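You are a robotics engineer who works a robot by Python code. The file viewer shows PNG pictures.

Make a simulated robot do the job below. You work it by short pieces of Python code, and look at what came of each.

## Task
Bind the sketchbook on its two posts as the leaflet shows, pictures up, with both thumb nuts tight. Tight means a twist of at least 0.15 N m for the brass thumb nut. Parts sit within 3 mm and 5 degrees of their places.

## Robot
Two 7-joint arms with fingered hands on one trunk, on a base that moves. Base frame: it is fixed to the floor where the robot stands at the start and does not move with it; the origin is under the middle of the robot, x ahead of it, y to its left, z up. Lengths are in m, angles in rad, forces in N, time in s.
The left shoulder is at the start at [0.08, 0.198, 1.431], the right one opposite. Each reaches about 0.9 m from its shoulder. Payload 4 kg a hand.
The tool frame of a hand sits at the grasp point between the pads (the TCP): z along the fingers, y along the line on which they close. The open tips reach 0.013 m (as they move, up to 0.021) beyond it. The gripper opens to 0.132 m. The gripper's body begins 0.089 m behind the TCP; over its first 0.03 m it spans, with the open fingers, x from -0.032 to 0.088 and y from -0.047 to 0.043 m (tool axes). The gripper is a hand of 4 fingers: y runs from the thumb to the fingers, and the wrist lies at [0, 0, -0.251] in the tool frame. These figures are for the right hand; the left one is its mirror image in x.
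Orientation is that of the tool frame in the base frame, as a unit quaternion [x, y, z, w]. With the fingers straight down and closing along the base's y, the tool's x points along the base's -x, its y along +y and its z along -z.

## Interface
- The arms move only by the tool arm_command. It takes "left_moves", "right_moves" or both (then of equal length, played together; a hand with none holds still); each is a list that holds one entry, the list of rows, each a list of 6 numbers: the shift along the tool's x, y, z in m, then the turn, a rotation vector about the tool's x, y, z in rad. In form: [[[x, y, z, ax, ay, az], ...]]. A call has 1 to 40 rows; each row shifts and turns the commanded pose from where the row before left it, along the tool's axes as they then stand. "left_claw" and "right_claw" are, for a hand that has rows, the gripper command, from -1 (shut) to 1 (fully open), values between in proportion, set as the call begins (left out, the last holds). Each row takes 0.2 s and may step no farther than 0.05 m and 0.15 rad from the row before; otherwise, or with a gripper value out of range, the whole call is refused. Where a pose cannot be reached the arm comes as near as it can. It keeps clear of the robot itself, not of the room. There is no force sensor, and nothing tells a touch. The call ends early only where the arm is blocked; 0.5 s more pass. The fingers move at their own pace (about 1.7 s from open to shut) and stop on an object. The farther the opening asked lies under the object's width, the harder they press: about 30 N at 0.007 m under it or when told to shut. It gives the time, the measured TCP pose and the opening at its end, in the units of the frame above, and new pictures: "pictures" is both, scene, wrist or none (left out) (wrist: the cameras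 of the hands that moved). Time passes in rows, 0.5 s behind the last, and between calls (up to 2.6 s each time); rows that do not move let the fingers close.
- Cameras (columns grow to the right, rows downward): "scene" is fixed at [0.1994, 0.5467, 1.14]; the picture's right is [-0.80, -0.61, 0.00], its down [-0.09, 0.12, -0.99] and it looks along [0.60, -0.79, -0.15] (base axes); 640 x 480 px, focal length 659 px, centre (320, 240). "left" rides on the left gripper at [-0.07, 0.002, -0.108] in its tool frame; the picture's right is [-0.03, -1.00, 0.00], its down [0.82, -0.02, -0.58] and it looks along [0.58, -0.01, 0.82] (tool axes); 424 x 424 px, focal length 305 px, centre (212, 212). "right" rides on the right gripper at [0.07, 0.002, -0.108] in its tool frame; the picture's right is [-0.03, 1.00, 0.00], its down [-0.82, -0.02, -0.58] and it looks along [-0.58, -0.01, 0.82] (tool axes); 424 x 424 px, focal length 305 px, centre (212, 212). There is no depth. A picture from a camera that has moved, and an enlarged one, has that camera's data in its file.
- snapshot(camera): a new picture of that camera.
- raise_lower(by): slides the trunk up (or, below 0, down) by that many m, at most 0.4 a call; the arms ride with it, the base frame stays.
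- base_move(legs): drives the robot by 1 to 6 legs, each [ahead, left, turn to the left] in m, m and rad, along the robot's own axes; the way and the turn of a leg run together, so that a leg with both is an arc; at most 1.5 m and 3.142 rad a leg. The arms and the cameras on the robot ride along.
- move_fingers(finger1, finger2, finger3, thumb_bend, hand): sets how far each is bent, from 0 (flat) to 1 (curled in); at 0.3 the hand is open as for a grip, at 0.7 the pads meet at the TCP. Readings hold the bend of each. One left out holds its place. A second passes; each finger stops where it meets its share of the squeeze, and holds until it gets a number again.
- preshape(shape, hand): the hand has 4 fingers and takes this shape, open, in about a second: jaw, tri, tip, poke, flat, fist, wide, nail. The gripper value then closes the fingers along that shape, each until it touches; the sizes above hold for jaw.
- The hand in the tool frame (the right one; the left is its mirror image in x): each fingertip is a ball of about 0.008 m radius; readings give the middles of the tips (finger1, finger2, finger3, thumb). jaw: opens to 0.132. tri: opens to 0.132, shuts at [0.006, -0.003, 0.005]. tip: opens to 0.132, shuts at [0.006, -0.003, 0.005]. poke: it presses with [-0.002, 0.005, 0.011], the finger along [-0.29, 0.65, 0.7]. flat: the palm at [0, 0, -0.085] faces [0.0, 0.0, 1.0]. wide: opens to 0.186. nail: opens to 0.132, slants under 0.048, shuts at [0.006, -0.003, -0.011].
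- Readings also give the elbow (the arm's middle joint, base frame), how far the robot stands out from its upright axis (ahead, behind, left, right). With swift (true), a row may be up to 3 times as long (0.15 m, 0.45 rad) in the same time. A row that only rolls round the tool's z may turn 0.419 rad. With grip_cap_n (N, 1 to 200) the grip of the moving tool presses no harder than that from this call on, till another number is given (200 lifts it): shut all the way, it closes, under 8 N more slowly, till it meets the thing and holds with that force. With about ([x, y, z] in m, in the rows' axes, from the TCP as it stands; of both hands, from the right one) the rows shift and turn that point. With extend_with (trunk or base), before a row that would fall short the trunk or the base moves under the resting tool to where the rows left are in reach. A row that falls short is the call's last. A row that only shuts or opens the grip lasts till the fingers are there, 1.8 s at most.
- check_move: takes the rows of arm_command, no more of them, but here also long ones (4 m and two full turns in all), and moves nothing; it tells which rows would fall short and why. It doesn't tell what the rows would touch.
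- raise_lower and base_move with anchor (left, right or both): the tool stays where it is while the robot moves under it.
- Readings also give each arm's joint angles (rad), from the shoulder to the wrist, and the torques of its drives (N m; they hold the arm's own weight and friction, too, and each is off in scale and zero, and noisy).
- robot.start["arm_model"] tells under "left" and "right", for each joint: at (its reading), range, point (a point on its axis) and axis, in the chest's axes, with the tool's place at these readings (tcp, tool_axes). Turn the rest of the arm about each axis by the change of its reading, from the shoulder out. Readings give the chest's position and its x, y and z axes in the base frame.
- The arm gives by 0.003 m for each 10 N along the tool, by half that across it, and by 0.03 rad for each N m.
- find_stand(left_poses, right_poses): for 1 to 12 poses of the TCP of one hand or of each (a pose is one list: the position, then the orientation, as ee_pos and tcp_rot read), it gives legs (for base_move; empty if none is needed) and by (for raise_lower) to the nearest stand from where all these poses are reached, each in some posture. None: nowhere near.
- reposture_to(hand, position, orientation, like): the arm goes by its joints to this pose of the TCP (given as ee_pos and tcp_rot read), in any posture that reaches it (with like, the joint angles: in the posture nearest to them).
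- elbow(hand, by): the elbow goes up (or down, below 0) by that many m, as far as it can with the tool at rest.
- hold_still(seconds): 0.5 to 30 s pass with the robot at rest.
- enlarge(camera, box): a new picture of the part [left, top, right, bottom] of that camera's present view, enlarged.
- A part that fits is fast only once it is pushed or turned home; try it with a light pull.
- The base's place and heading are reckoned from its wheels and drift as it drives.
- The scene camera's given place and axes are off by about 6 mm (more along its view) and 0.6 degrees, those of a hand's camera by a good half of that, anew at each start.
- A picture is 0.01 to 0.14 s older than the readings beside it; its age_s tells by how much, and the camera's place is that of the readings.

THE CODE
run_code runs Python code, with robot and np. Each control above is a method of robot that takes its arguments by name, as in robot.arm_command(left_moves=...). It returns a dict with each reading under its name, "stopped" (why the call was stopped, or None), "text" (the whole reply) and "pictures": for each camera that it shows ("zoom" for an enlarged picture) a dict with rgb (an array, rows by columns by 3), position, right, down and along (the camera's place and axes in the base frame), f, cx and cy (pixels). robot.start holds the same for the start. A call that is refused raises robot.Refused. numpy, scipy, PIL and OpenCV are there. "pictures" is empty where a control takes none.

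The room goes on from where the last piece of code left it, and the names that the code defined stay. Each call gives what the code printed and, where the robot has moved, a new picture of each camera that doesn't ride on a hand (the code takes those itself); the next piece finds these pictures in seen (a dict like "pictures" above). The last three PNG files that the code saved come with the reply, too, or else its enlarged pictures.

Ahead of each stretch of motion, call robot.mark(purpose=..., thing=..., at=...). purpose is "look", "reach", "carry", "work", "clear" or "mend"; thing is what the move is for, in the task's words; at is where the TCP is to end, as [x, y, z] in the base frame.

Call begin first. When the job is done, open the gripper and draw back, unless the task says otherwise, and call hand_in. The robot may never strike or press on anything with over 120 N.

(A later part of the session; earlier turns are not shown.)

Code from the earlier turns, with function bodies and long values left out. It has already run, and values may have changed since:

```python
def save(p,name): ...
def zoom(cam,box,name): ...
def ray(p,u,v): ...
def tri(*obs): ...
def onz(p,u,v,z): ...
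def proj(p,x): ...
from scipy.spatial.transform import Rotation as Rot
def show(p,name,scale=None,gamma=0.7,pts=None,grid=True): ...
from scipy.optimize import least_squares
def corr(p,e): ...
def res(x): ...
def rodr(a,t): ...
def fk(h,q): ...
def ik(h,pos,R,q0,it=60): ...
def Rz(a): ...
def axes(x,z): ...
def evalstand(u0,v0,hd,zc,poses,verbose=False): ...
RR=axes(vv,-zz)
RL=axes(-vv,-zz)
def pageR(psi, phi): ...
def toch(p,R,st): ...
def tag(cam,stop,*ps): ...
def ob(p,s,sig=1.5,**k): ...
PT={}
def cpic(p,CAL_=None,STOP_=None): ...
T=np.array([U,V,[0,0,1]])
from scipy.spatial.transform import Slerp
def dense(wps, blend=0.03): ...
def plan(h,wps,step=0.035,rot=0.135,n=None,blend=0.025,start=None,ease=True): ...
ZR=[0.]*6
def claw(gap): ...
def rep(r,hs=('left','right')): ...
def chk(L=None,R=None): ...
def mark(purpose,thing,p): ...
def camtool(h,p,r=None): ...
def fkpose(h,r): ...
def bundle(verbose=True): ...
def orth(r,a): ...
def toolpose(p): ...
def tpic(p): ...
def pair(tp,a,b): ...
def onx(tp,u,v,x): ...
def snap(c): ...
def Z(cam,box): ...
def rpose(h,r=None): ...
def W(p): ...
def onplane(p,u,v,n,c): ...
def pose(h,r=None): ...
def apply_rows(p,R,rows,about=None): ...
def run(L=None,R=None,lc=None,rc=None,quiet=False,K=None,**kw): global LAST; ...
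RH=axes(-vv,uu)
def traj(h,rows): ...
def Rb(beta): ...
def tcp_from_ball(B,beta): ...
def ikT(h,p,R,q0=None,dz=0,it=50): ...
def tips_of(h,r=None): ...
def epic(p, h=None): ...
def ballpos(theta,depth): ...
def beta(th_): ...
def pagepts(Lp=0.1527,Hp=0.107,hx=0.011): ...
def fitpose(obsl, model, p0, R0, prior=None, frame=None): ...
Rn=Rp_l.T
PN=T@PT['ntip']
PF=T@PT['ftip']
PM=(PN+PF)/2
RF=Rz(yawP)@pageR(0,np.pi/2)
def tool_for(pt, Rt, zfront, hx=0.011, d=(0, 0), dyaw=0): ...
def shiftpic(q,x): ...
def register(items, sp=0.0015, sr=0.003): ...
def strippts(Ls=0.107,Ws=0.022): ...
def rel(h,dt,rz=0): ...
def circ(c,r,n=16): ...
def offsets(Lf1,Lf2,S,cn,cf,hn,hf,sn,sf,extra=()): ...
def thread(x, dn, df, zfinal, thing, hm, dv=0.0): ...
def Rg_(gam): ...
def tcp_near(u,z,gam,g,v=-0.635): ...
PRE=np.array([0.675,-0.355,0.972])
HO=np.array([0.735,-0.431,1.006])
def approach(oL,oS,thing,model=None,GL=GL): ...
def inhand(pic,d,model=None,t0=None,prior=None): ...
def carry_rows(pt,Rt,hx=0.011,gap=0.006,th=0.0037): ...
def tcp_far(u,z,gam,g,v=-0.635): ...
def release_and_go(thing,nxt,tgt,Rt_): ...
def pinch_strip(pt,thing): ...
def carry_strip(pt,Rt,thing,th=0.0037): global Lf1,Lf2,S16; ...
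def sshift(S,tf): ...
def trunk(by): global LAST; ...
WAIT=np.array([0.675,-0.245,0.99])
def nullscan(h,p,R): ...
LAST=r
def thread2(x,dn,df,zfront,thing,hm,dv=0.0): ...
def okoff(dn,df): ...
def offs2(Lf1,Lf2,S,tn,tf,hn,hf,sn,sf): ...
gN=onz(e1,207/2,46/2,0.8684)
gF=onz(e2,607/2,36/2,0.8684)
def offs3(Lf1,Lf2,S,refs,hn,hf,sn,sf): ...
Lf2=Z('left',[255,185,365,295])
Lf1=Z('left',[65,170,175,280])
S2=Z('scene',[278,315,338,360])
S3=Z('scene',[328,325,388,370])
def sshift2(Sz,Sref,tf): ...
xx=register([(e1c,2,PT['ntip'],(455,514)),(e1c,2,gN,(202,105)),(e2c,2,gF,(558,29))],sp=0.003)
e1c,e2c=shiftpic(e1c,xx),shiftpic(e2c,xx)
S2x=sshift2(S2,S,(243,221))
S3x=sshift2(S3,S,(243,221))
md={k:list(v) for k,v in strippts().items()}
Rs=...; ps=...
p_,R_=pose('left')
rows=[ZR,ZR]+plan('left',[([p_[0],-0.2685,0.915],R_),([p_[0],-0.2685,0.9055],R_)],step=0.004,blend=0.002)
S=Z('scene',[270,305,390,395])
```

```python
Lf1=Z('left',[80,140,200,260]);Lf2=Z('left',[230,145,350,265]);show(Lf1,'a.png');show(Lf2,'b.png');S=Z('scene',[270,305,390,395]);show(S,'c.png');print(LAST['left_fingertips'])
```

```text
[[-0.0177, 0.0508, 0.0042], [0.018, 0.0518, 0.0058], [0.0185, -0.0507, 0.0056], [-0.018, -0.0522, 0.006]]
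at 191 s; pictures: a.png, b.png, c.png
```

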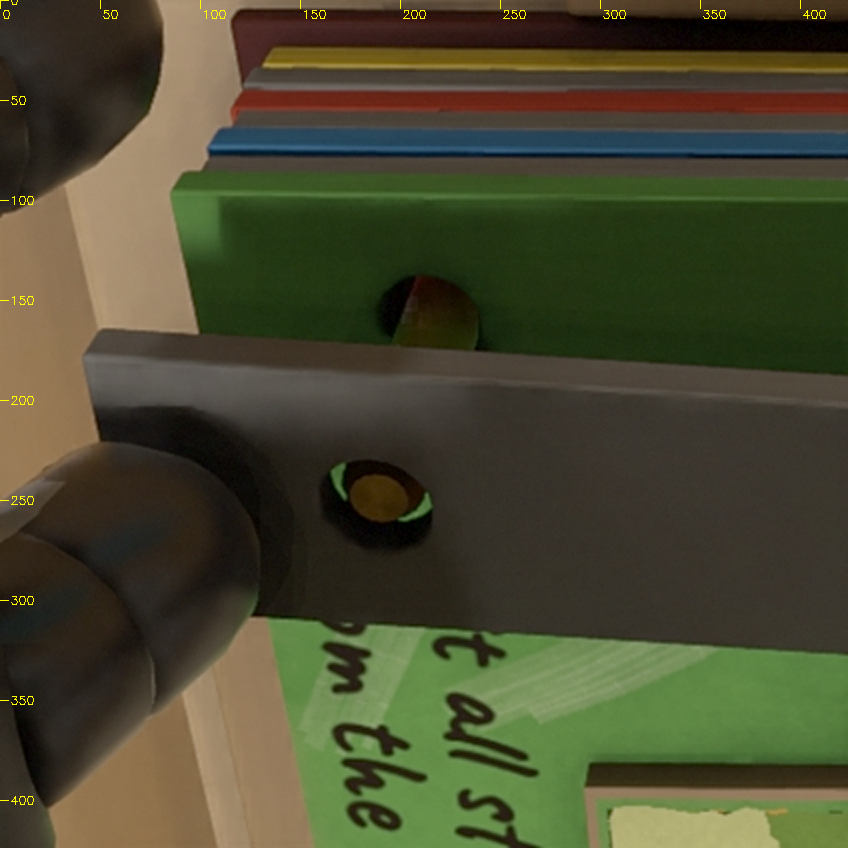

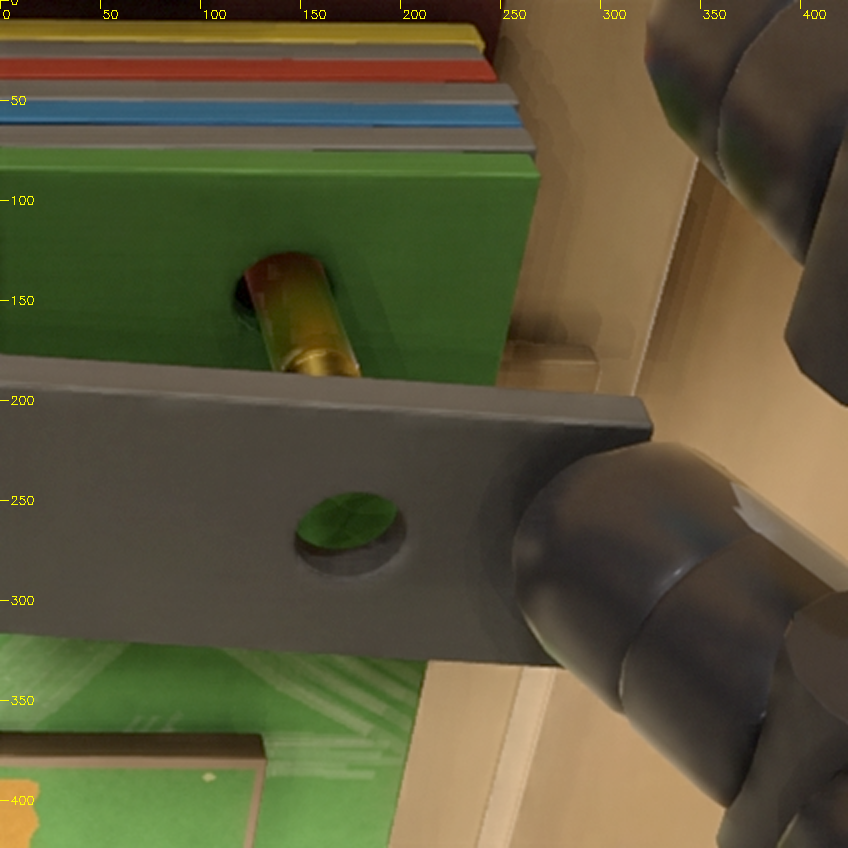

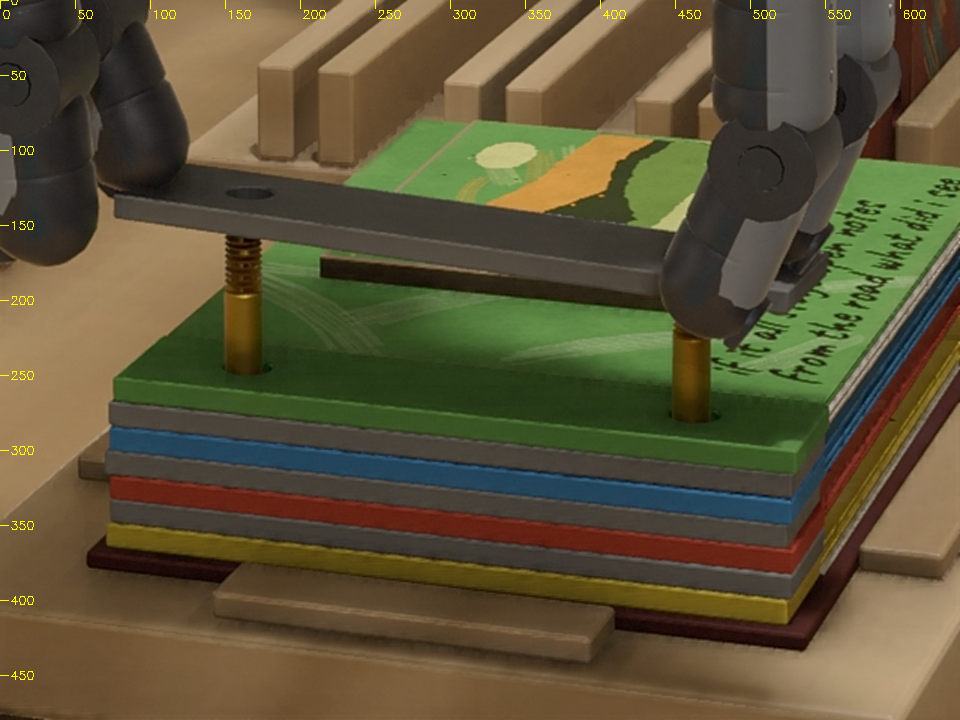

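```python
e1c,e2c=epic(Lf1),epic(Lf2)
xx=register([(e1c,2,PT['ntip'],(379,497)),(e1c,2,gN,(171,192)),(e2c,2,gF,(539,177))],sp=0.003)
e1c,e2c=shiftpic(e1c,xx),shiftpic(e2c,xx);Sx=cpic(sshift(S,(243,221)))
ps,Rs=fitpose([(e1c,2,dict(SB=(84,357),SBb=(100,328),hB=(376,504))),(e2c,2,dict(ST=(653,430),STb=(642,397),hT=(350,534))),(Sx,1.5,dict(ST=(115,193),STb=(115,217),hT=(250,193)))],md,PM+[0,0,0.002],RF)
print(ps-PM,Rot.from_matrix(Rs@RF.T).as_rotvec())
for n in ['hT','hB']: print(n,ps+Rs@np.array(md[n])-(PF if n=='hT' else PN), ps+Rs@(np.array(md[n])-[0,0,0.0038])-(PF if n=='hT' else PN))
p_,R_=pose('left');print([p_+T@xx[:3]+R_@np.array(t) for t in LAST['left_fingertips']])
```

```text
reg shift mm [ 2.1 -0.5  1.5] mrad [-0.8 -3.2 -3.1] res [-1.3 -1.   1.  -0.3  0.5  1.4]
scene shift px [3.7983 1.4491]
  fit res [-0.7  0.8  1.1 -1.1 -0.6  0.3  0.2  0.1 -0.9 -0.9 -1.   1.6 -0.9 -0.5 -1.9 -0.4 -0.7  1.1]
[-0.     -0.0016  0.002 ] [ 0.0749 -0.042  -0.03  ]
hT [-0.     -0.0027  0.0034] [ 0.0001 -0.0024 -0.0003]
hB [-0.0001 -0.0004  0.0006] [ 0.0001 -0.0001 -0.0032]
[array([ 0.5447, -0.2512,  0.9032]), array([ 0.5438, -0.2869,  0.9018]), array([ 0.6463, -0.2873,  0.902 ]), array([ 0.6477, -0.2508,  0.9014])]
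at 191 s; pictures: none, as the robot has not moved
```

```python
p_,R_=pose('left');c=np.array([PN[0],PN[1],p_[2]]);a=0.04
q=c+Rz(a)@(p_-c)+[0,0,-0.0006]
mark('mend','fourth spacer strip',q)
r=run(plan('left',[(q,Rz(a)@R_)],n=3,ease=False))
S=Z('scene',[270,305,390,395]);show(S,'c.png');Ls5=snap('left');show(Ls5,'a.png')
```

```text
t 192.1 stopped None chest z 1.3801
  left est [ 0.5927 -0.267   0.9062] read-cmd mm [ 0.6 -0.4  3.2] mrad [-6. -5. -5.] fk-cmd [-0.4 -0.7  3.5] gap 0.0875 q [-0.42 -0.41  0.6   1.8   2.07  2.61 -0.41]
at 192 s; pictures: scene, c.png, a.png
```

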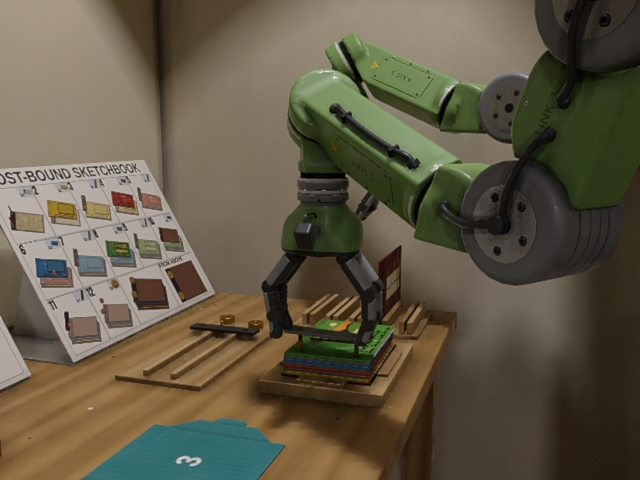

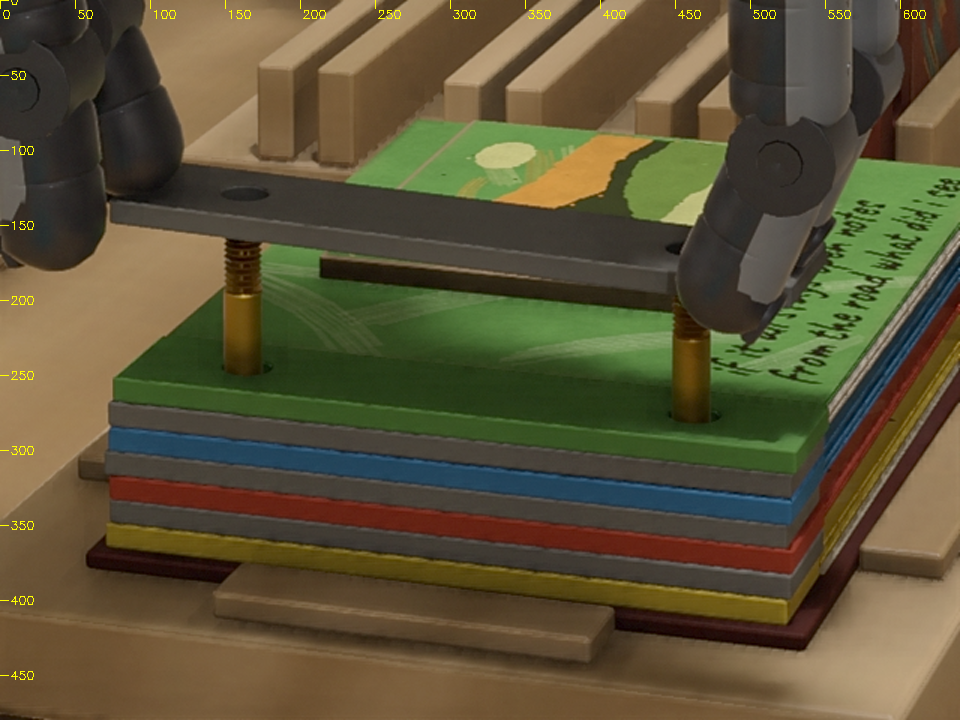

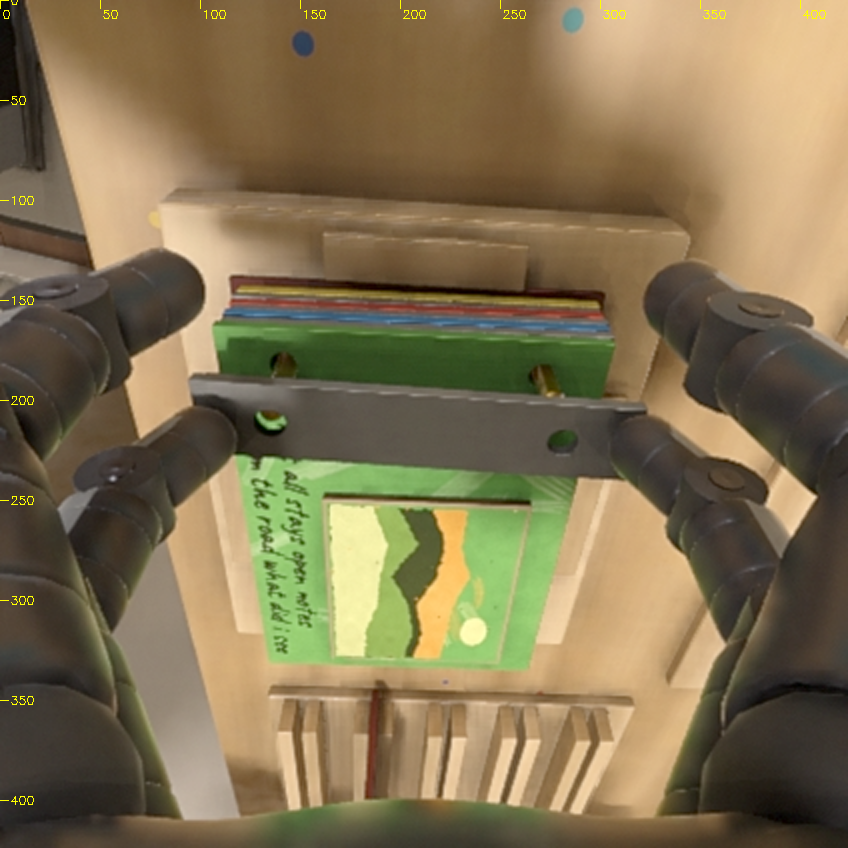

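```python
Lf1=Z('left',[80,140,200,260]);Lf2=Z('left',[230,145,350,265]);show(Lf1,'a.png');show(Lf2,'b.png');S=Z('scene',[270,305,390,395]);show(S,'c.png');print(LAST['left_fingertips'],LAST['left_torques'] if 'left_torques' in LAST else [k for k in LAST])
```

```text
[[-0.0177, 0.0508, 0.0042], [0.0178, 0.0509, 0.0047], [0.0183, -0.0517, 0.0048], [-0.018, -0.0522, 0.006]] ['stopped', 'text', 'clock', 'left_ee_pos', 'left_tcp_rot', 'left_finger_gap', 'left_shape', 'left_bend', 'left_fingertips', 'left_joint angles', 'left_joint torques', 'left_elbow', 'right_ee_pos', 'right_tcp_rot', 'right_finger_gap', 'right_shape', 'right_bend', 'right_fingertips', 'right_joint angles', 'right_joint torques', 'right_elbow', "left joints allow a turn about the tool's z of", 'trunk travel left (down, up)', 'robot x, y, heading', 'stands out', 'chest position', 'chest axes', 'pictures']
at 192 s; pictures: a.png, b.png, c.png
```

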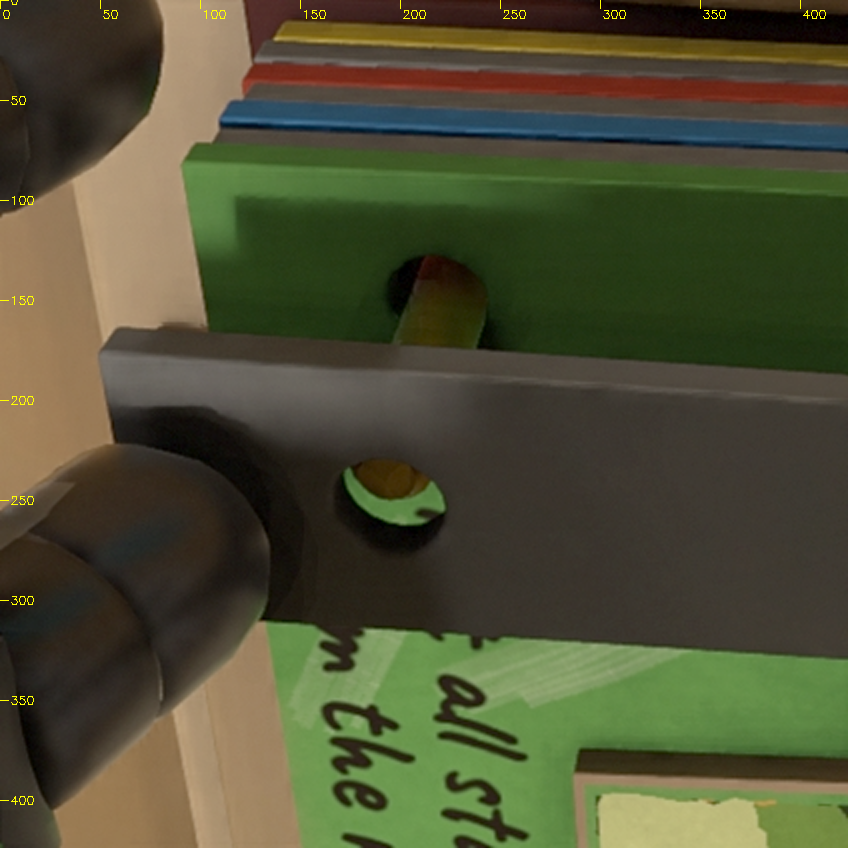

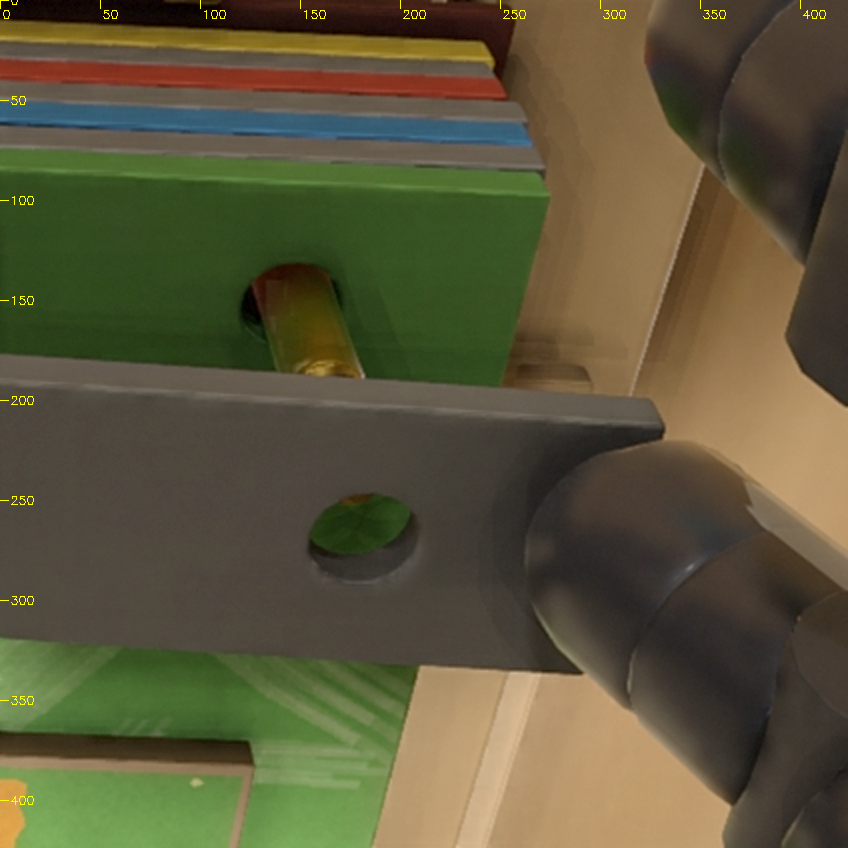

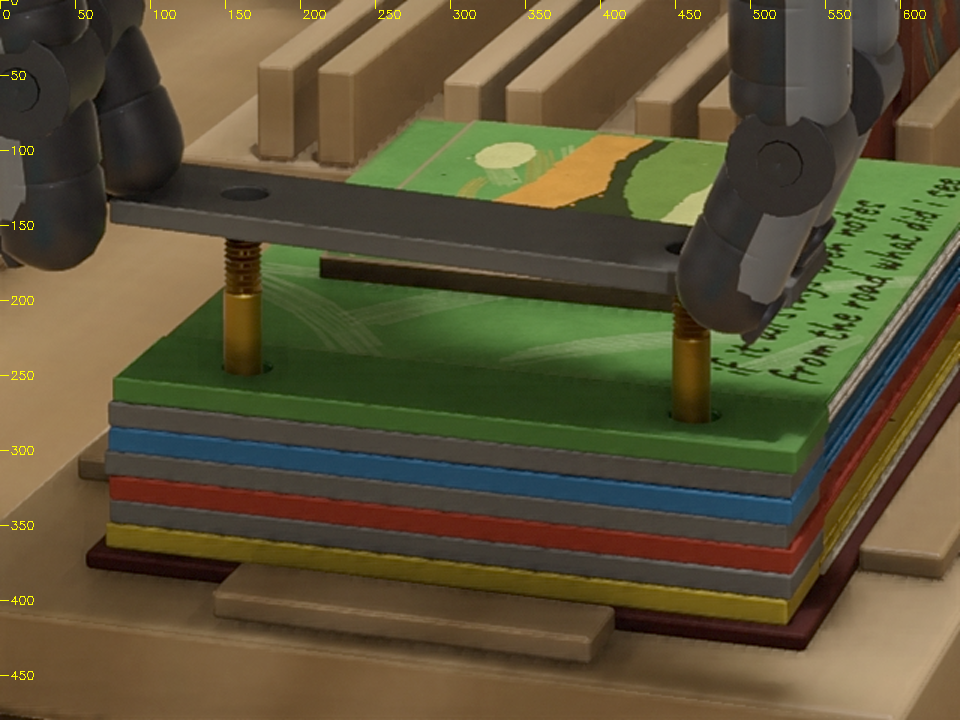

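```python
e1c,e2c=epic(Lf1),epic(Lf2)
xx=register([(e1c,2,PT['ntip'],(386,475)),(e1c,2,gN,(182,163)),(e2c,2,gF,(549,196))],sp=0.003)
e1c,e2c=shiftpic(e1c,xx),shiftpic(e2c,xx);Sx=cpic(sshift(S,(243,221)))
ps,Rs=fitpose([(e1c,2,dict(SB=(99,352),SBb=(116,327),hB=(389,505))),(e2c,2,dict(ST=(665,433),STb=(653,399),hT=(363,538))),(Sx,1.5,dict(ST=(110,198),STb=(111,222),hT=(245,193.5)))],md,PM+[0,0,0.002],RF)
print(ps-PM,Rot.from_matrix(Rs@RF.T).as_rotvec())
for n in ['hT','hB']: print(n,ps+Rs@np.array(md[n])-(PF if n=='hT' else PN), ps+Rs@(np.array(md[n])-[0,0,0.0038])-(PF if n=='hT' else PN))
p_,R_=pose('left');print([p_+T@xx[:3]+R_@np.array(t) for t in LAST['left_fingertips']]);print(proj(e2c,PT['ftip'])*2)
```

```text
reg shift mm [ 1.4 -2.1  1.5] mrad [-0.7 -2.6 -3.3] res [-0.6 -0.6  0.5 -0.7  0.2  1.5]
scene shift px [3.7983 1.4491]
  fit res [-0.4  1.3  0.7 -1.7 -0.5  0.3  0.6 -0.7 -0.6 -0.3 -0.5  1.5  0.  -0.3 -1.3 -0.3 -0.   1.1]
[ 0.0004 -0.0019  0.0023] [ 0.035  -0.0336 -0.0015]
hT [ 0.0004 -0.002   0.0035] [ 0.0005 -0.0019 -0.0003]
hB [ 0.0003 -0.0019  0.0012] [ 0.0004 -0.0017 -0.0026]
[array([ 0.5426, -0.2534,  0.9033]), array([ 0.5439, -0.2889,  0.903 ]), array([ 0.6465, -0.2854,  0.903 ]), array([ 0.6456, -0.2491,  0.9016])]
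[352.4227 487.6116]
at 192 s; pictures: none, as the robot has not moved
```

```python
p_,R_=pose('left');q=p_+[-0.0003,0.0024,0.0003]
mark('mend','fourth spacer strip',q)
r=run(plan('left',[(q,R_)],n=3,ease=False))
S=Z('scene',[270,305,390,395]);show(S,'c.png');Ls5=snap('left');show(Ls5,'a.png')
```

```text
t 193.0 stopped None chest z 1.3801
  left est [ 0.5926 -0.2655  0.9069] read-cmd mm [ 0.6 -3.5  1.6] mrad [-3. -6. -1.] fk-cmd [-1.2 -2.1  1.5] gap 0.0876 q [-0.42 -0.42  0.6   1.81  2.08  2.61 -0.4 ]
at 193 s; pictures: scene, c.png, a.png
```

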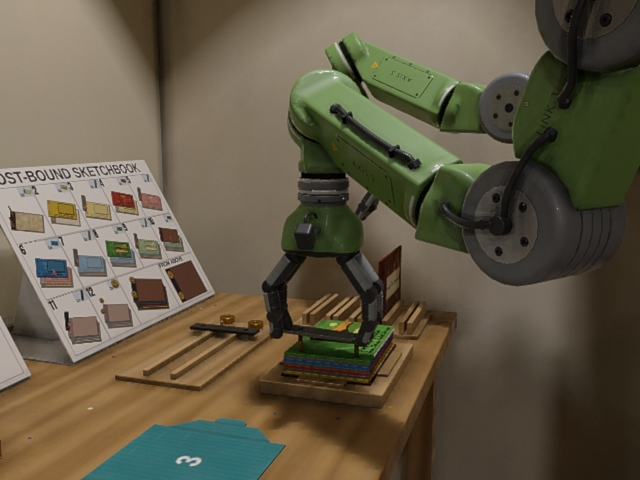

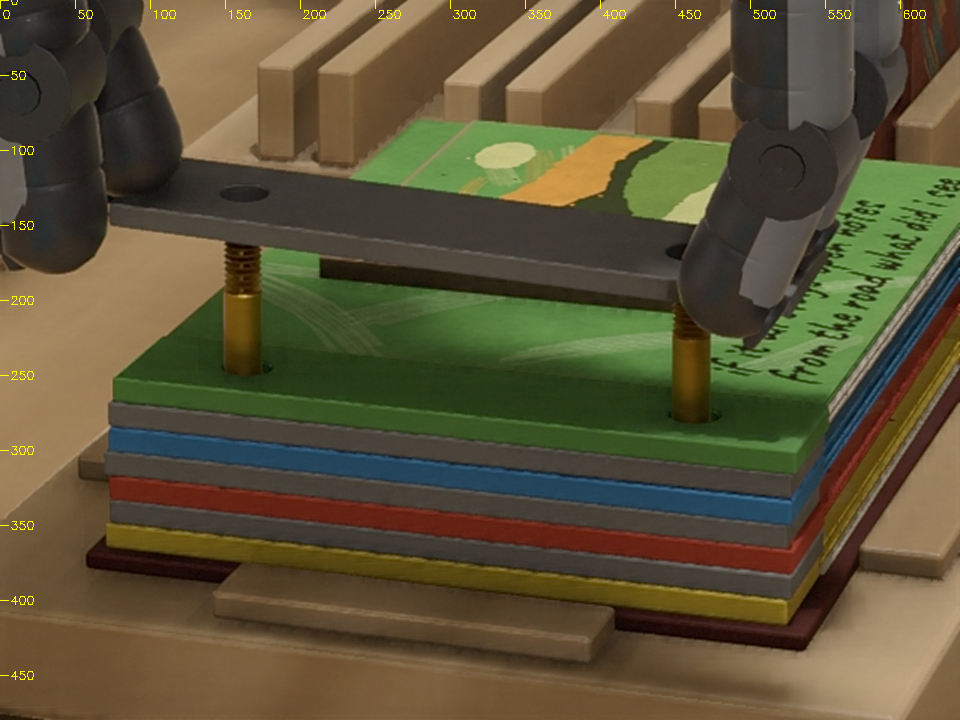

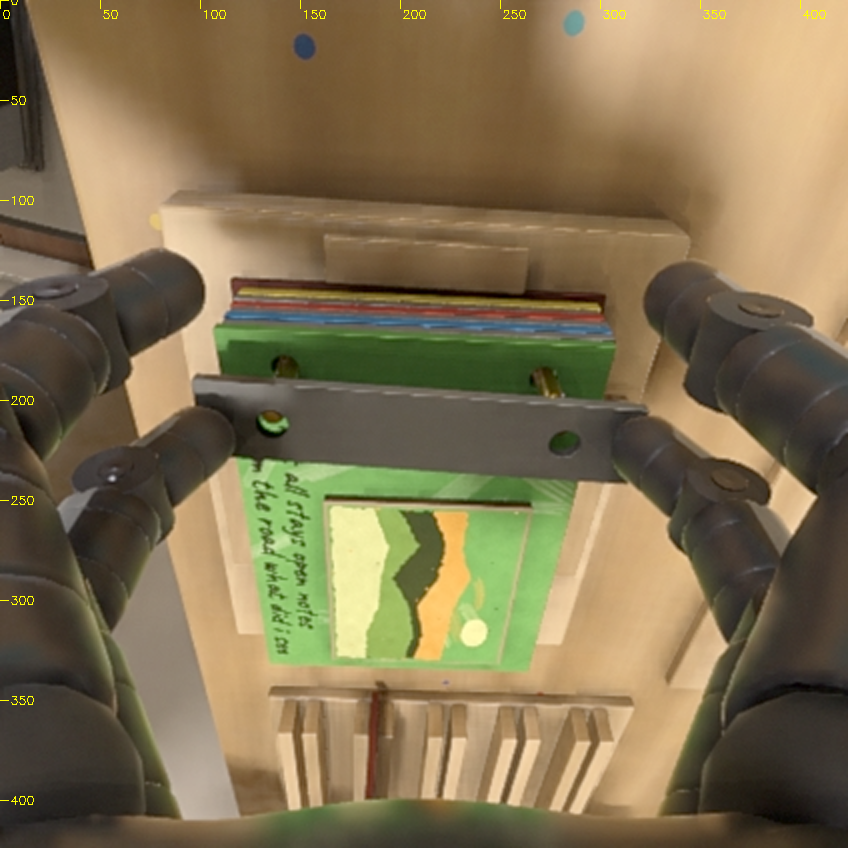

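```python
p_,R_=pose('left');q=p_+[0,0,0.0018]
r=run(plan('left',[(q,R_)],n=4,ease=False))
S=Z('scene',[270,305,390,395]);show(S,'c.png');Ls5=snap('left');show(Ls5,'a.png')
```

```text
t 194.1 stopped None chest z 1.3805
  left est [ 0.5925 -0.2656  0.9083] read-cmd mm [-0.1 -0.6 -1.6] mrad [1. 5. 1.] fk-cmd [-1.   0.9 -1.3] gap 0.0887 q [-0.42 -0.42  0.61  1.8   2.07  2.62 -0.42]
at 194 s; pictures: scene, c.png, a.png
```

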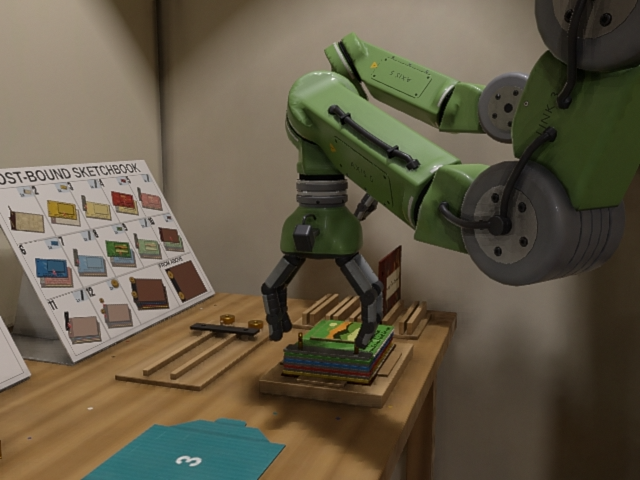

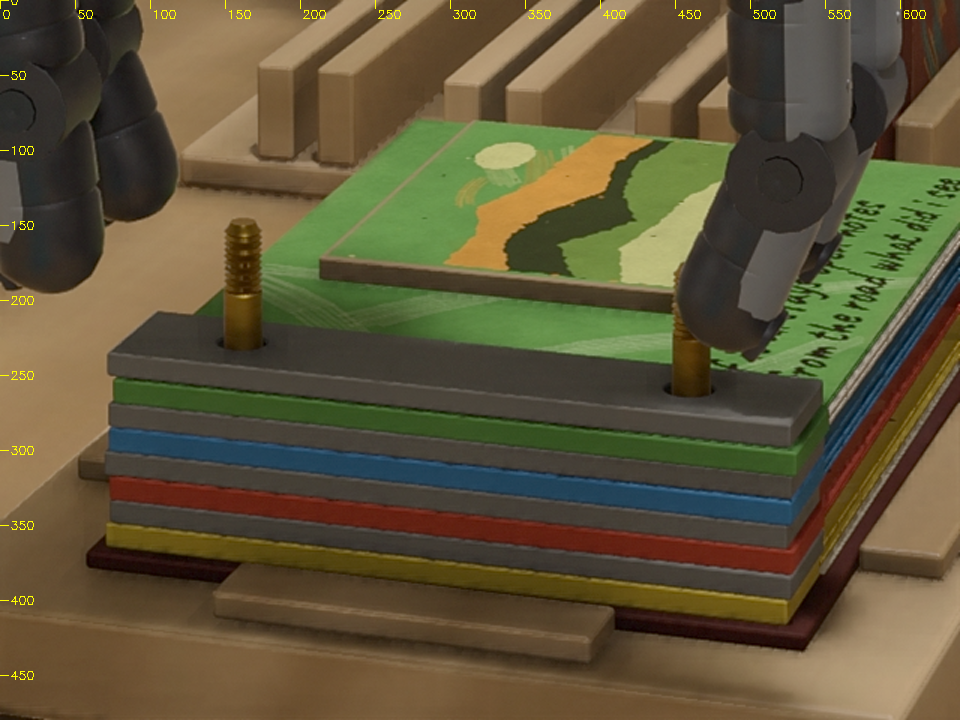

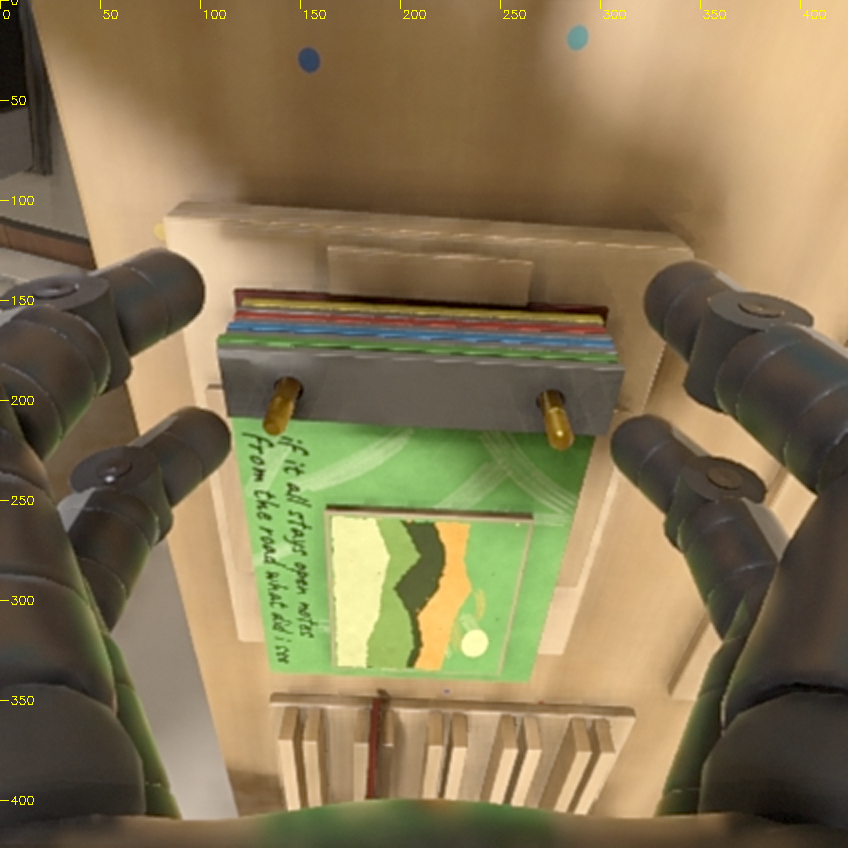

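```python
print(PRE,HO,WAIT,RH,RR)
p_,R_=pose('left');sl=Slerp([0,1],Rot.from_matrix([RL,RH]))
rowsL=plan('left',[([0.595,-0.272,0.95],sl(0.08).as_matrix()),([0.635,-0.33,0.99],sl(0.55).as_matrix()),([0.6753,-0.3565,0.970],RH)],step=0.03,blend=0.02)
GC=np.array([0.5811,-0.6346,0.9255])
rowsR=plan('right',[([0.585,-0.6346,0.985],RR),([0.5811,-0.6346,0.96],RR),(GC,RR)],step=0.02,blend=0.015,n=len(rowsL))
c=chk(rowsL,rowsR)
st=pose('left')
for i in range(len(rowsL)):
    p,R=apply_rows(*st,rowsL[:i+1]);pts=np.array([p+R@np.array([sx*0.018,sy*0.074,z]) for sx in(-1,1) for sy in(-1,1) for z in (0.005,-0.04)])
    print(i,p.round(3),pts[:,2].min().round(3))
print(ikT('right',GC,RR)[0])
```

```text
[ 0.675 -0.355  0.972] [ 0.735 -0.431  1.006] [ 0.675 -0.245  0.99 ] [[-0.  0.  1.]
 [-1.  0.  0.]
 [-0. -1.  0.]] [[ 0.  1. -0.]
 [ 1.  0. -0.]
 [ 0.  0. -1.]]
every row is in reach
left fingertips at the last pose, as now bent (base frame): [[0.753, -0.101, 0.916], [0.765, -0.135, 0.915], [0.766, -0.135, 1.019], [0.755, -0.101, 1.019]]
right fingertips at the last pose, as now bent (base frame): [[0.764, -0.391, 0.92], [0.776, -0.425, 0.92], [0.742, -0.437, 0.92], [0.731, -0.402, 0.92]]
0 [ 0.594 -0.268  0.926] 0.917
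1 [ 0.598 -0.276  0.951] 0.934
2 [ 0.605 -0.286  0.96 ] 0.933
3 [ 0.612 -0.297  0.967] 0.931
4 [ 0.619 -0.307  0.974] 0.93
5 [ 0.627 -0.318  0.982] 0.93
6 [ 0.634 -0.328  0.988] 0.929
7 [ 0.642 -0.334  0.987] 0.923
8 [ 0.649 -0.339  0.983] 0.914
9 [ 0.657 -0.344  0.979] 0.907
10 [ 0.665 -0.349  0.975] 0.902
11 [ 0.672 -0.354  0.972] 0.897
12 [ 0.675 -0.356  0.97 ] 0.896
[ 0.2644 -0.5728  1.2277  1.1923  2.2721  2.3425  1.8027]
at 194 s; pictures: scene
```

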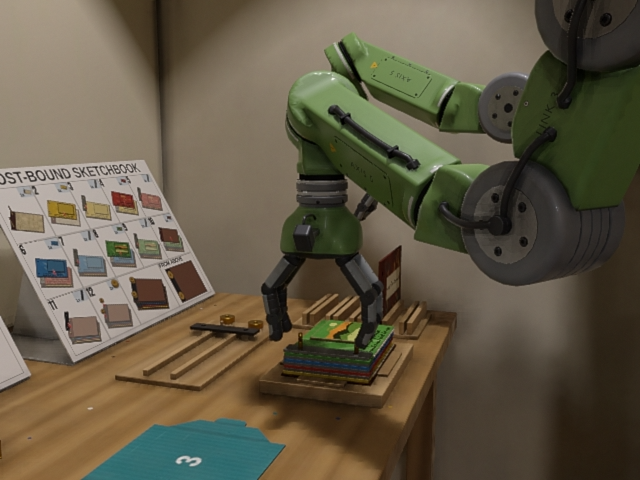

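```python
mark('reach','cover',GC)
r=run(rowsL,rowsR,lc=claw(0.131),rc=claw(0.020))
Ra=snap('right');show(Ra,'a.png');print(r['right_joint angles'])
```

```text
t 197.3 stopped None chest z 1.3797
  left est [ 0.6751 -0.3567  0.9693] read-cmd mm [-1.  -0.7 -2.6] mrad [ 3. -1.  1.] fk-cmd [-1.4  0.5 -2.1] gap 0.1305 q [-1.11 -0.2   0.05  1.59  1.07  1.58  1.24]
  right est [ 0.5809 -0.6348  0.9258] read-cmd mm [-0.8 -0.9  1.2] mrad [ 1. -2. -3.] fk-cmd [-1.8  0.8  1.2] gap 0.0197 q [ 0.26 -0.56  1.2   1.23  2.25  2.37  1.79]
[0.265, -0.562, 1.199, 1.227, 2.253, 2.372, 1.787]
at 197 s; pictures: scene, a.png
```

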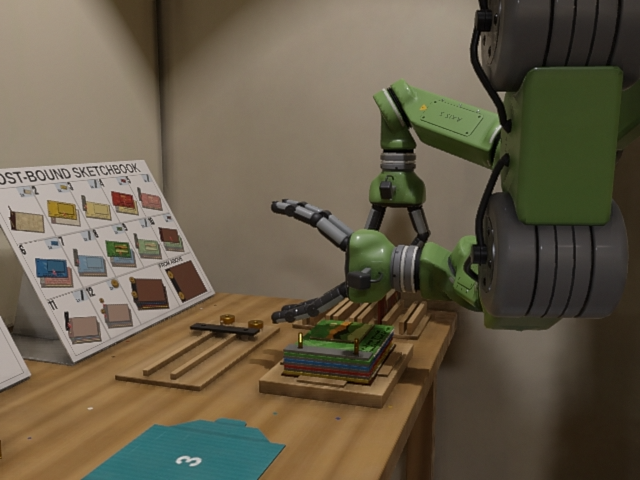

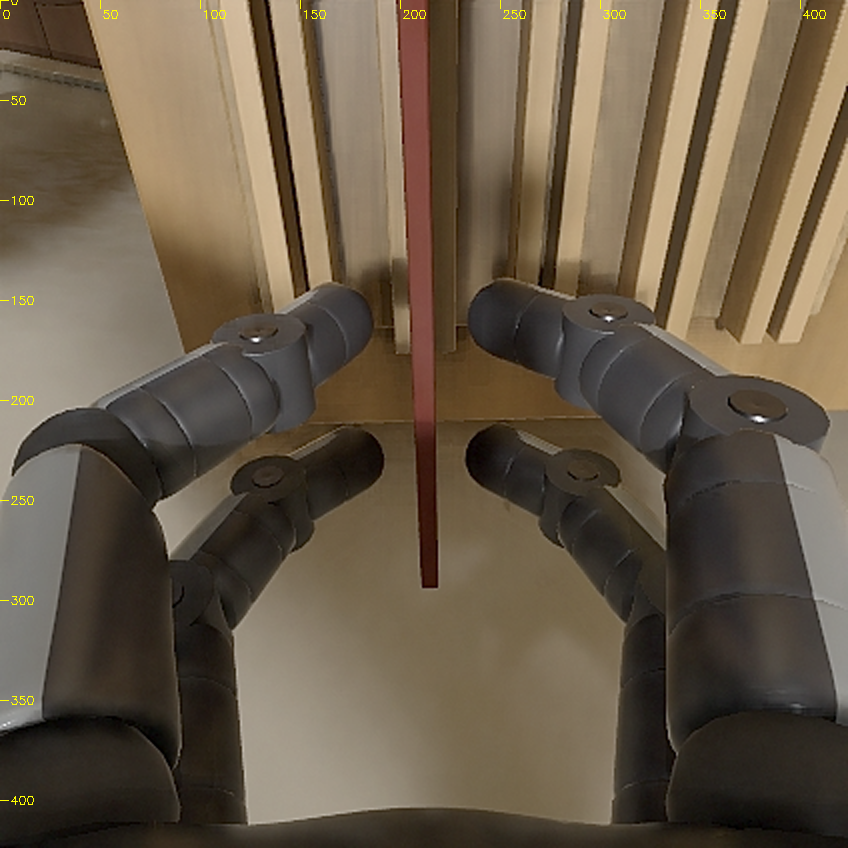

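```python
r=run(None,[ZR],rc=-1,grip_cap_n=12)
HC=np.array([0.735,-0.4358,1.0085])
rowsR=plan('right',[([0.5811,-0.6346,0.945],RR)],step=0.01,ease=False)
rowsR+=plan('right',[([0.582,-0.6346,0.972],RR),([0.64,-0.625,1.005],RR),([0.735,-0.58,1.0085],RR),(HC,RR)],step=0.026,blend=0.025,start=apply_rows(*pose('right'),rowsR))
c=chk(None,rowsR)
if 'every row is in reach' in c['text'] and r['right_finger_gap']<0.006:
    mark('carry','cover',HC)
    r=run(None,rowsR)
    La=snap('left');show(La,'a.png');S13=Z('scene',[190,190,350,310]);show(S13,'c.png')
```

```text
t 198.6 stopped None chest z 1.3796
  right est [ 0.5807 -0.635   0.926 ] read-cmd mm [-0.8 -0.7  0.8] mrad [ 1. -1. -2.] fk-cmd [-1.1  0.7  1.6] gap 0.0012 q [ 0.26 -0.56  1.2   1.23  2.25  2.37  1.78]
every row is in reach
right fingertips at the last pose, as now bent (base frame): [[0.837, -0.156, 1.002], [0.849, -0.19, 1.002], [0.834, -0.195, 1.002], [0.823, -0.161, 1.002]]
t 202.2 stopped None chest z 1.3784
  right est [ 0.7348 -0.4356  1.0084] read-cmd mm [-0.8  0.7 -0.2] mrad [-0. -3. -3.] fk-cmd [-3.3  0.7  0.3] gap 0.0017 q [-0.3  -0.01  1.14  0.85  2.07  2.61  2.17]
at 202 s; pictures: scene, a.png, c.png
```

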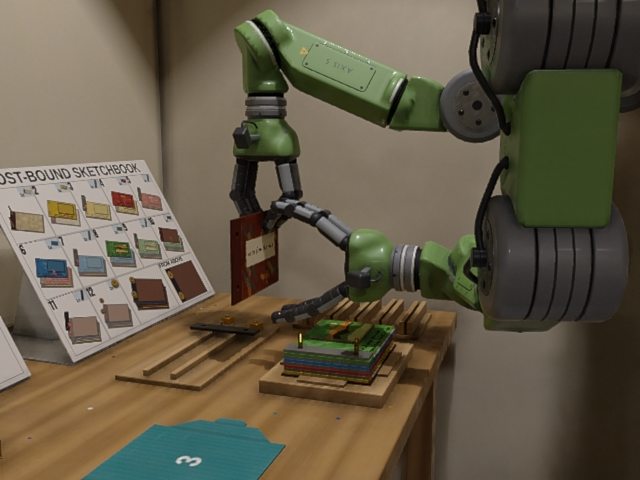

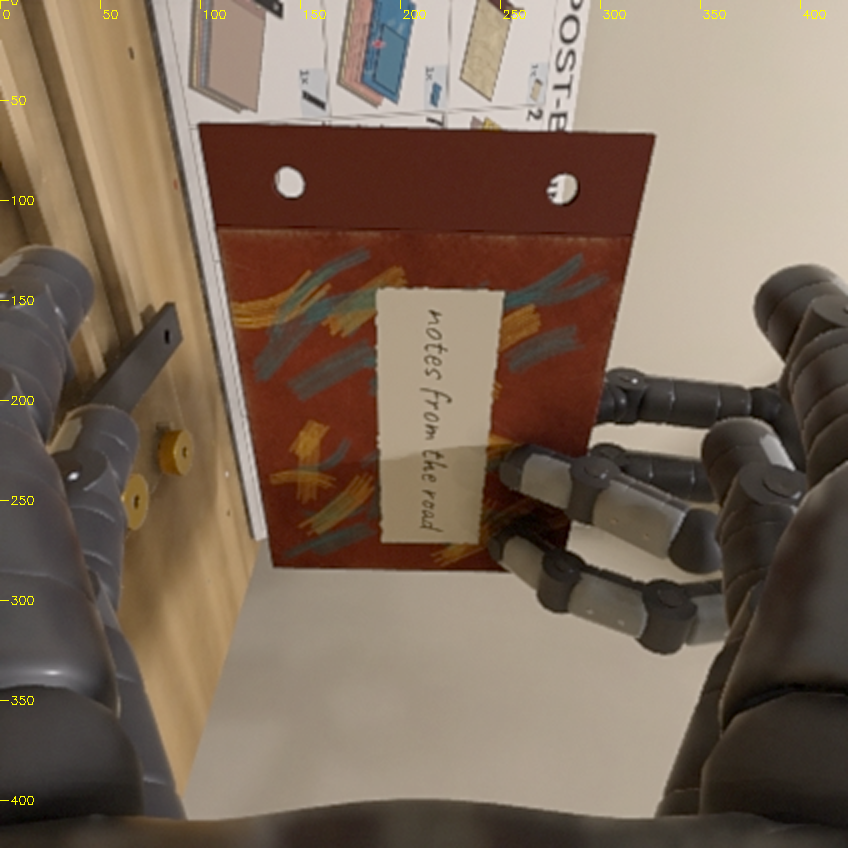

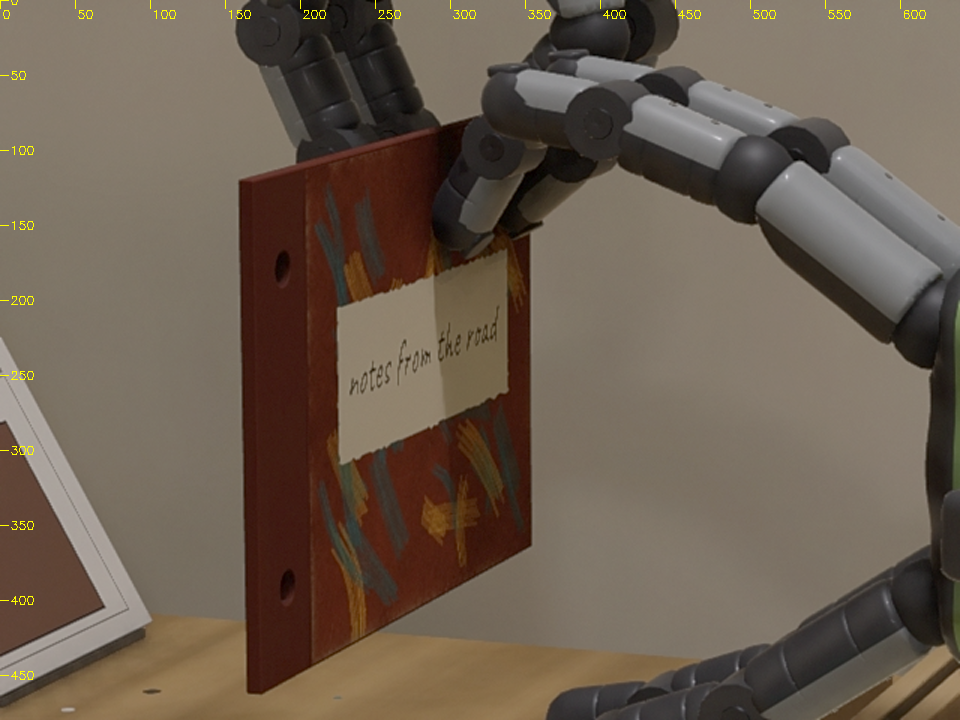

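```python
CM=pagepts(0.1586,0.114,0.014)
oL=(epic(La),2,dict(SB=(199,124),ST=(655,134),FB=(273,567),hB=(289,183),hT=(562,189)));oS=(cpic(S13),1.5,dict(ST=(254,183),SB=(261,694),FB=(532,546),hT=(282,269),hB=(287,588)))
pp,Rpp=fitpose([oL,oS],CM,np.array([.735,-.315,.97]),pageR(0,0));print(pp,Rot.from_matrix(Rpp@pageR(0,0).T).as_rotvec())
if np.linalg.norm(pp-[0.733,-0.3158,0.9685])<0.006:
    r=approach(oL,oS,'cover',CM,GL=np.array([0.042,0,0.002]))
    Lb=snap('left');show(Lb,'a.png')
```

```text
fit res [-5.  -0.9 -1.6 -0.7 -1.8  0.  -3.9  0.3 -2.   0.4  0.1 -2.9 -1.1 -1.  -0.1 -1.8  0.9 -1.8 -0.5 -1.9]
[ 0.7322 -0.3178  0.9678] [-0.0022 -0.0099 -0.0081]
  fit res [-5.  -0.9 -1.6 -0.7 -1.8  0.  -3.9  0.3 -2.   0.4  0.1 -2.9 -1.1 -1.  -0.1 -1.8  0.9 -1.8 -0.5 -1.9]
[ 0.7322 -0.3178  0.9678] [-0.0022 -0.0099 -0.0081]
t 203.4 stopped None chest z 1.3787
  left est [ 0.7306 -0.3592  0.9672] read-cmd mm [ 2.7  2.1 -2.6] mrad [6. 9. 5.] fk-cmd [ 0.7  3.6 -1.1] gap 0.1305 q [-0.92 -0.14  0.03  1.55  1.13  1.33  1.34]
at 203 s; pictures: scene, a.png
```

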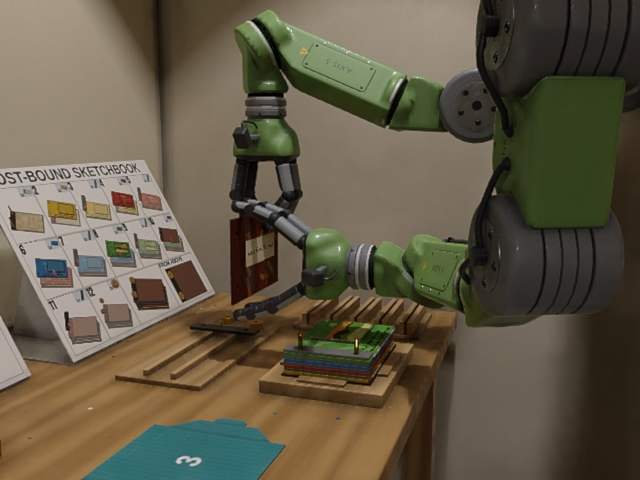

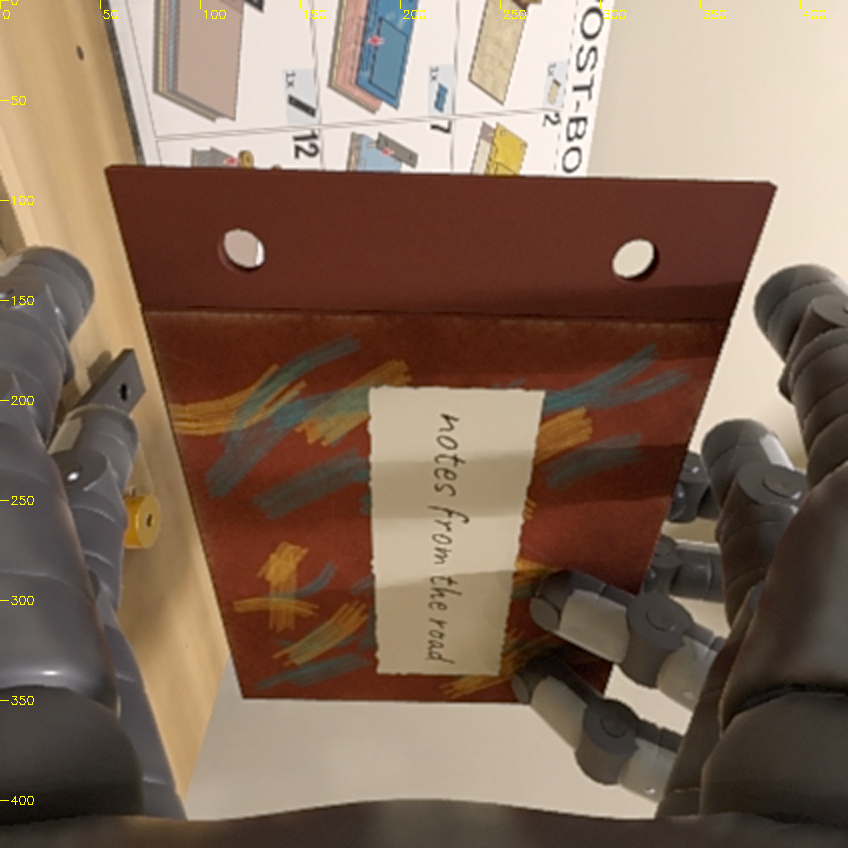

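```python
pt,Rt=inhand(Lb,dict(SB=(104,168),ST=(778,186),FB=(244,698),hB=(241,249),hT=(636,259)),CM)
def fit_dims(pic,d):
    tp=tpic(pic)
    def f(x):
        M=pagepts(x[6],x[7],x[8]);R=Rot.from_rotvec(x[3:6]).as_matrix()@Rn
        return np.concatenate([proj(tp,x[:3]+R@np.array(M[n]))-np.array(uv)/2 for n,uv in d.items()]+[(x[6:]-[0.1586,0.114,0.014])/0.002])
    s=least_squares(f,np.r_[pt,0,0,0,0.1586,0.114,0.014],x_scale=0.001);print(s.x,s.fun.round(1))
fit_dims(Lb,dict(SB=(104,168),ST=(778,186),FB=(244,698),hB=(241,249),hT=(636,259)))
```

```text
fit res [ 0.2 -0.7  0.1 -1.2 -0.4 -0.2  0.2  1.1 -0.3  1. ]
[-0.0406 -0.0024  0.001 ] [ 0.0109  0.005  -0.0009]
[-0.0404 -0.0024  0.0007  0.0111  0.0018 -0.0004  0.159   0.114   0.0133] [ 0.1  0.1  0.  -0.2 -0.2 -0.1 -0.1  0.   0.   0.1  0.2 -0.  -0.3]
at 203 s; pictures: none, as the robot has not moved
```

```python
CM=pagepts(0.159,0.114,0.0133)
r=run(plan('left',[rel('left',[0,-0.0018,-0.0012])],ease=False),quiet=True)
r=run([ZR],lc=-1,grip_cap_n=12)
Lc=snap('left');show(Lc,'a.png')
```

```text
t 205.5 stopped None chest z 1.3787
  left est [ 0.73   -0.3581  0.9689] read-cmd mm [ 1.1  2.  -0.4] mrad [4. 2. 1.] fk-cmd [-1.4  2.2 -1.2] gap 0.1118 q [-0.93 -0.14  0.03  1.55  1.13  1.34  1.33]
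at 206 s; pictures: scene, a.png
```

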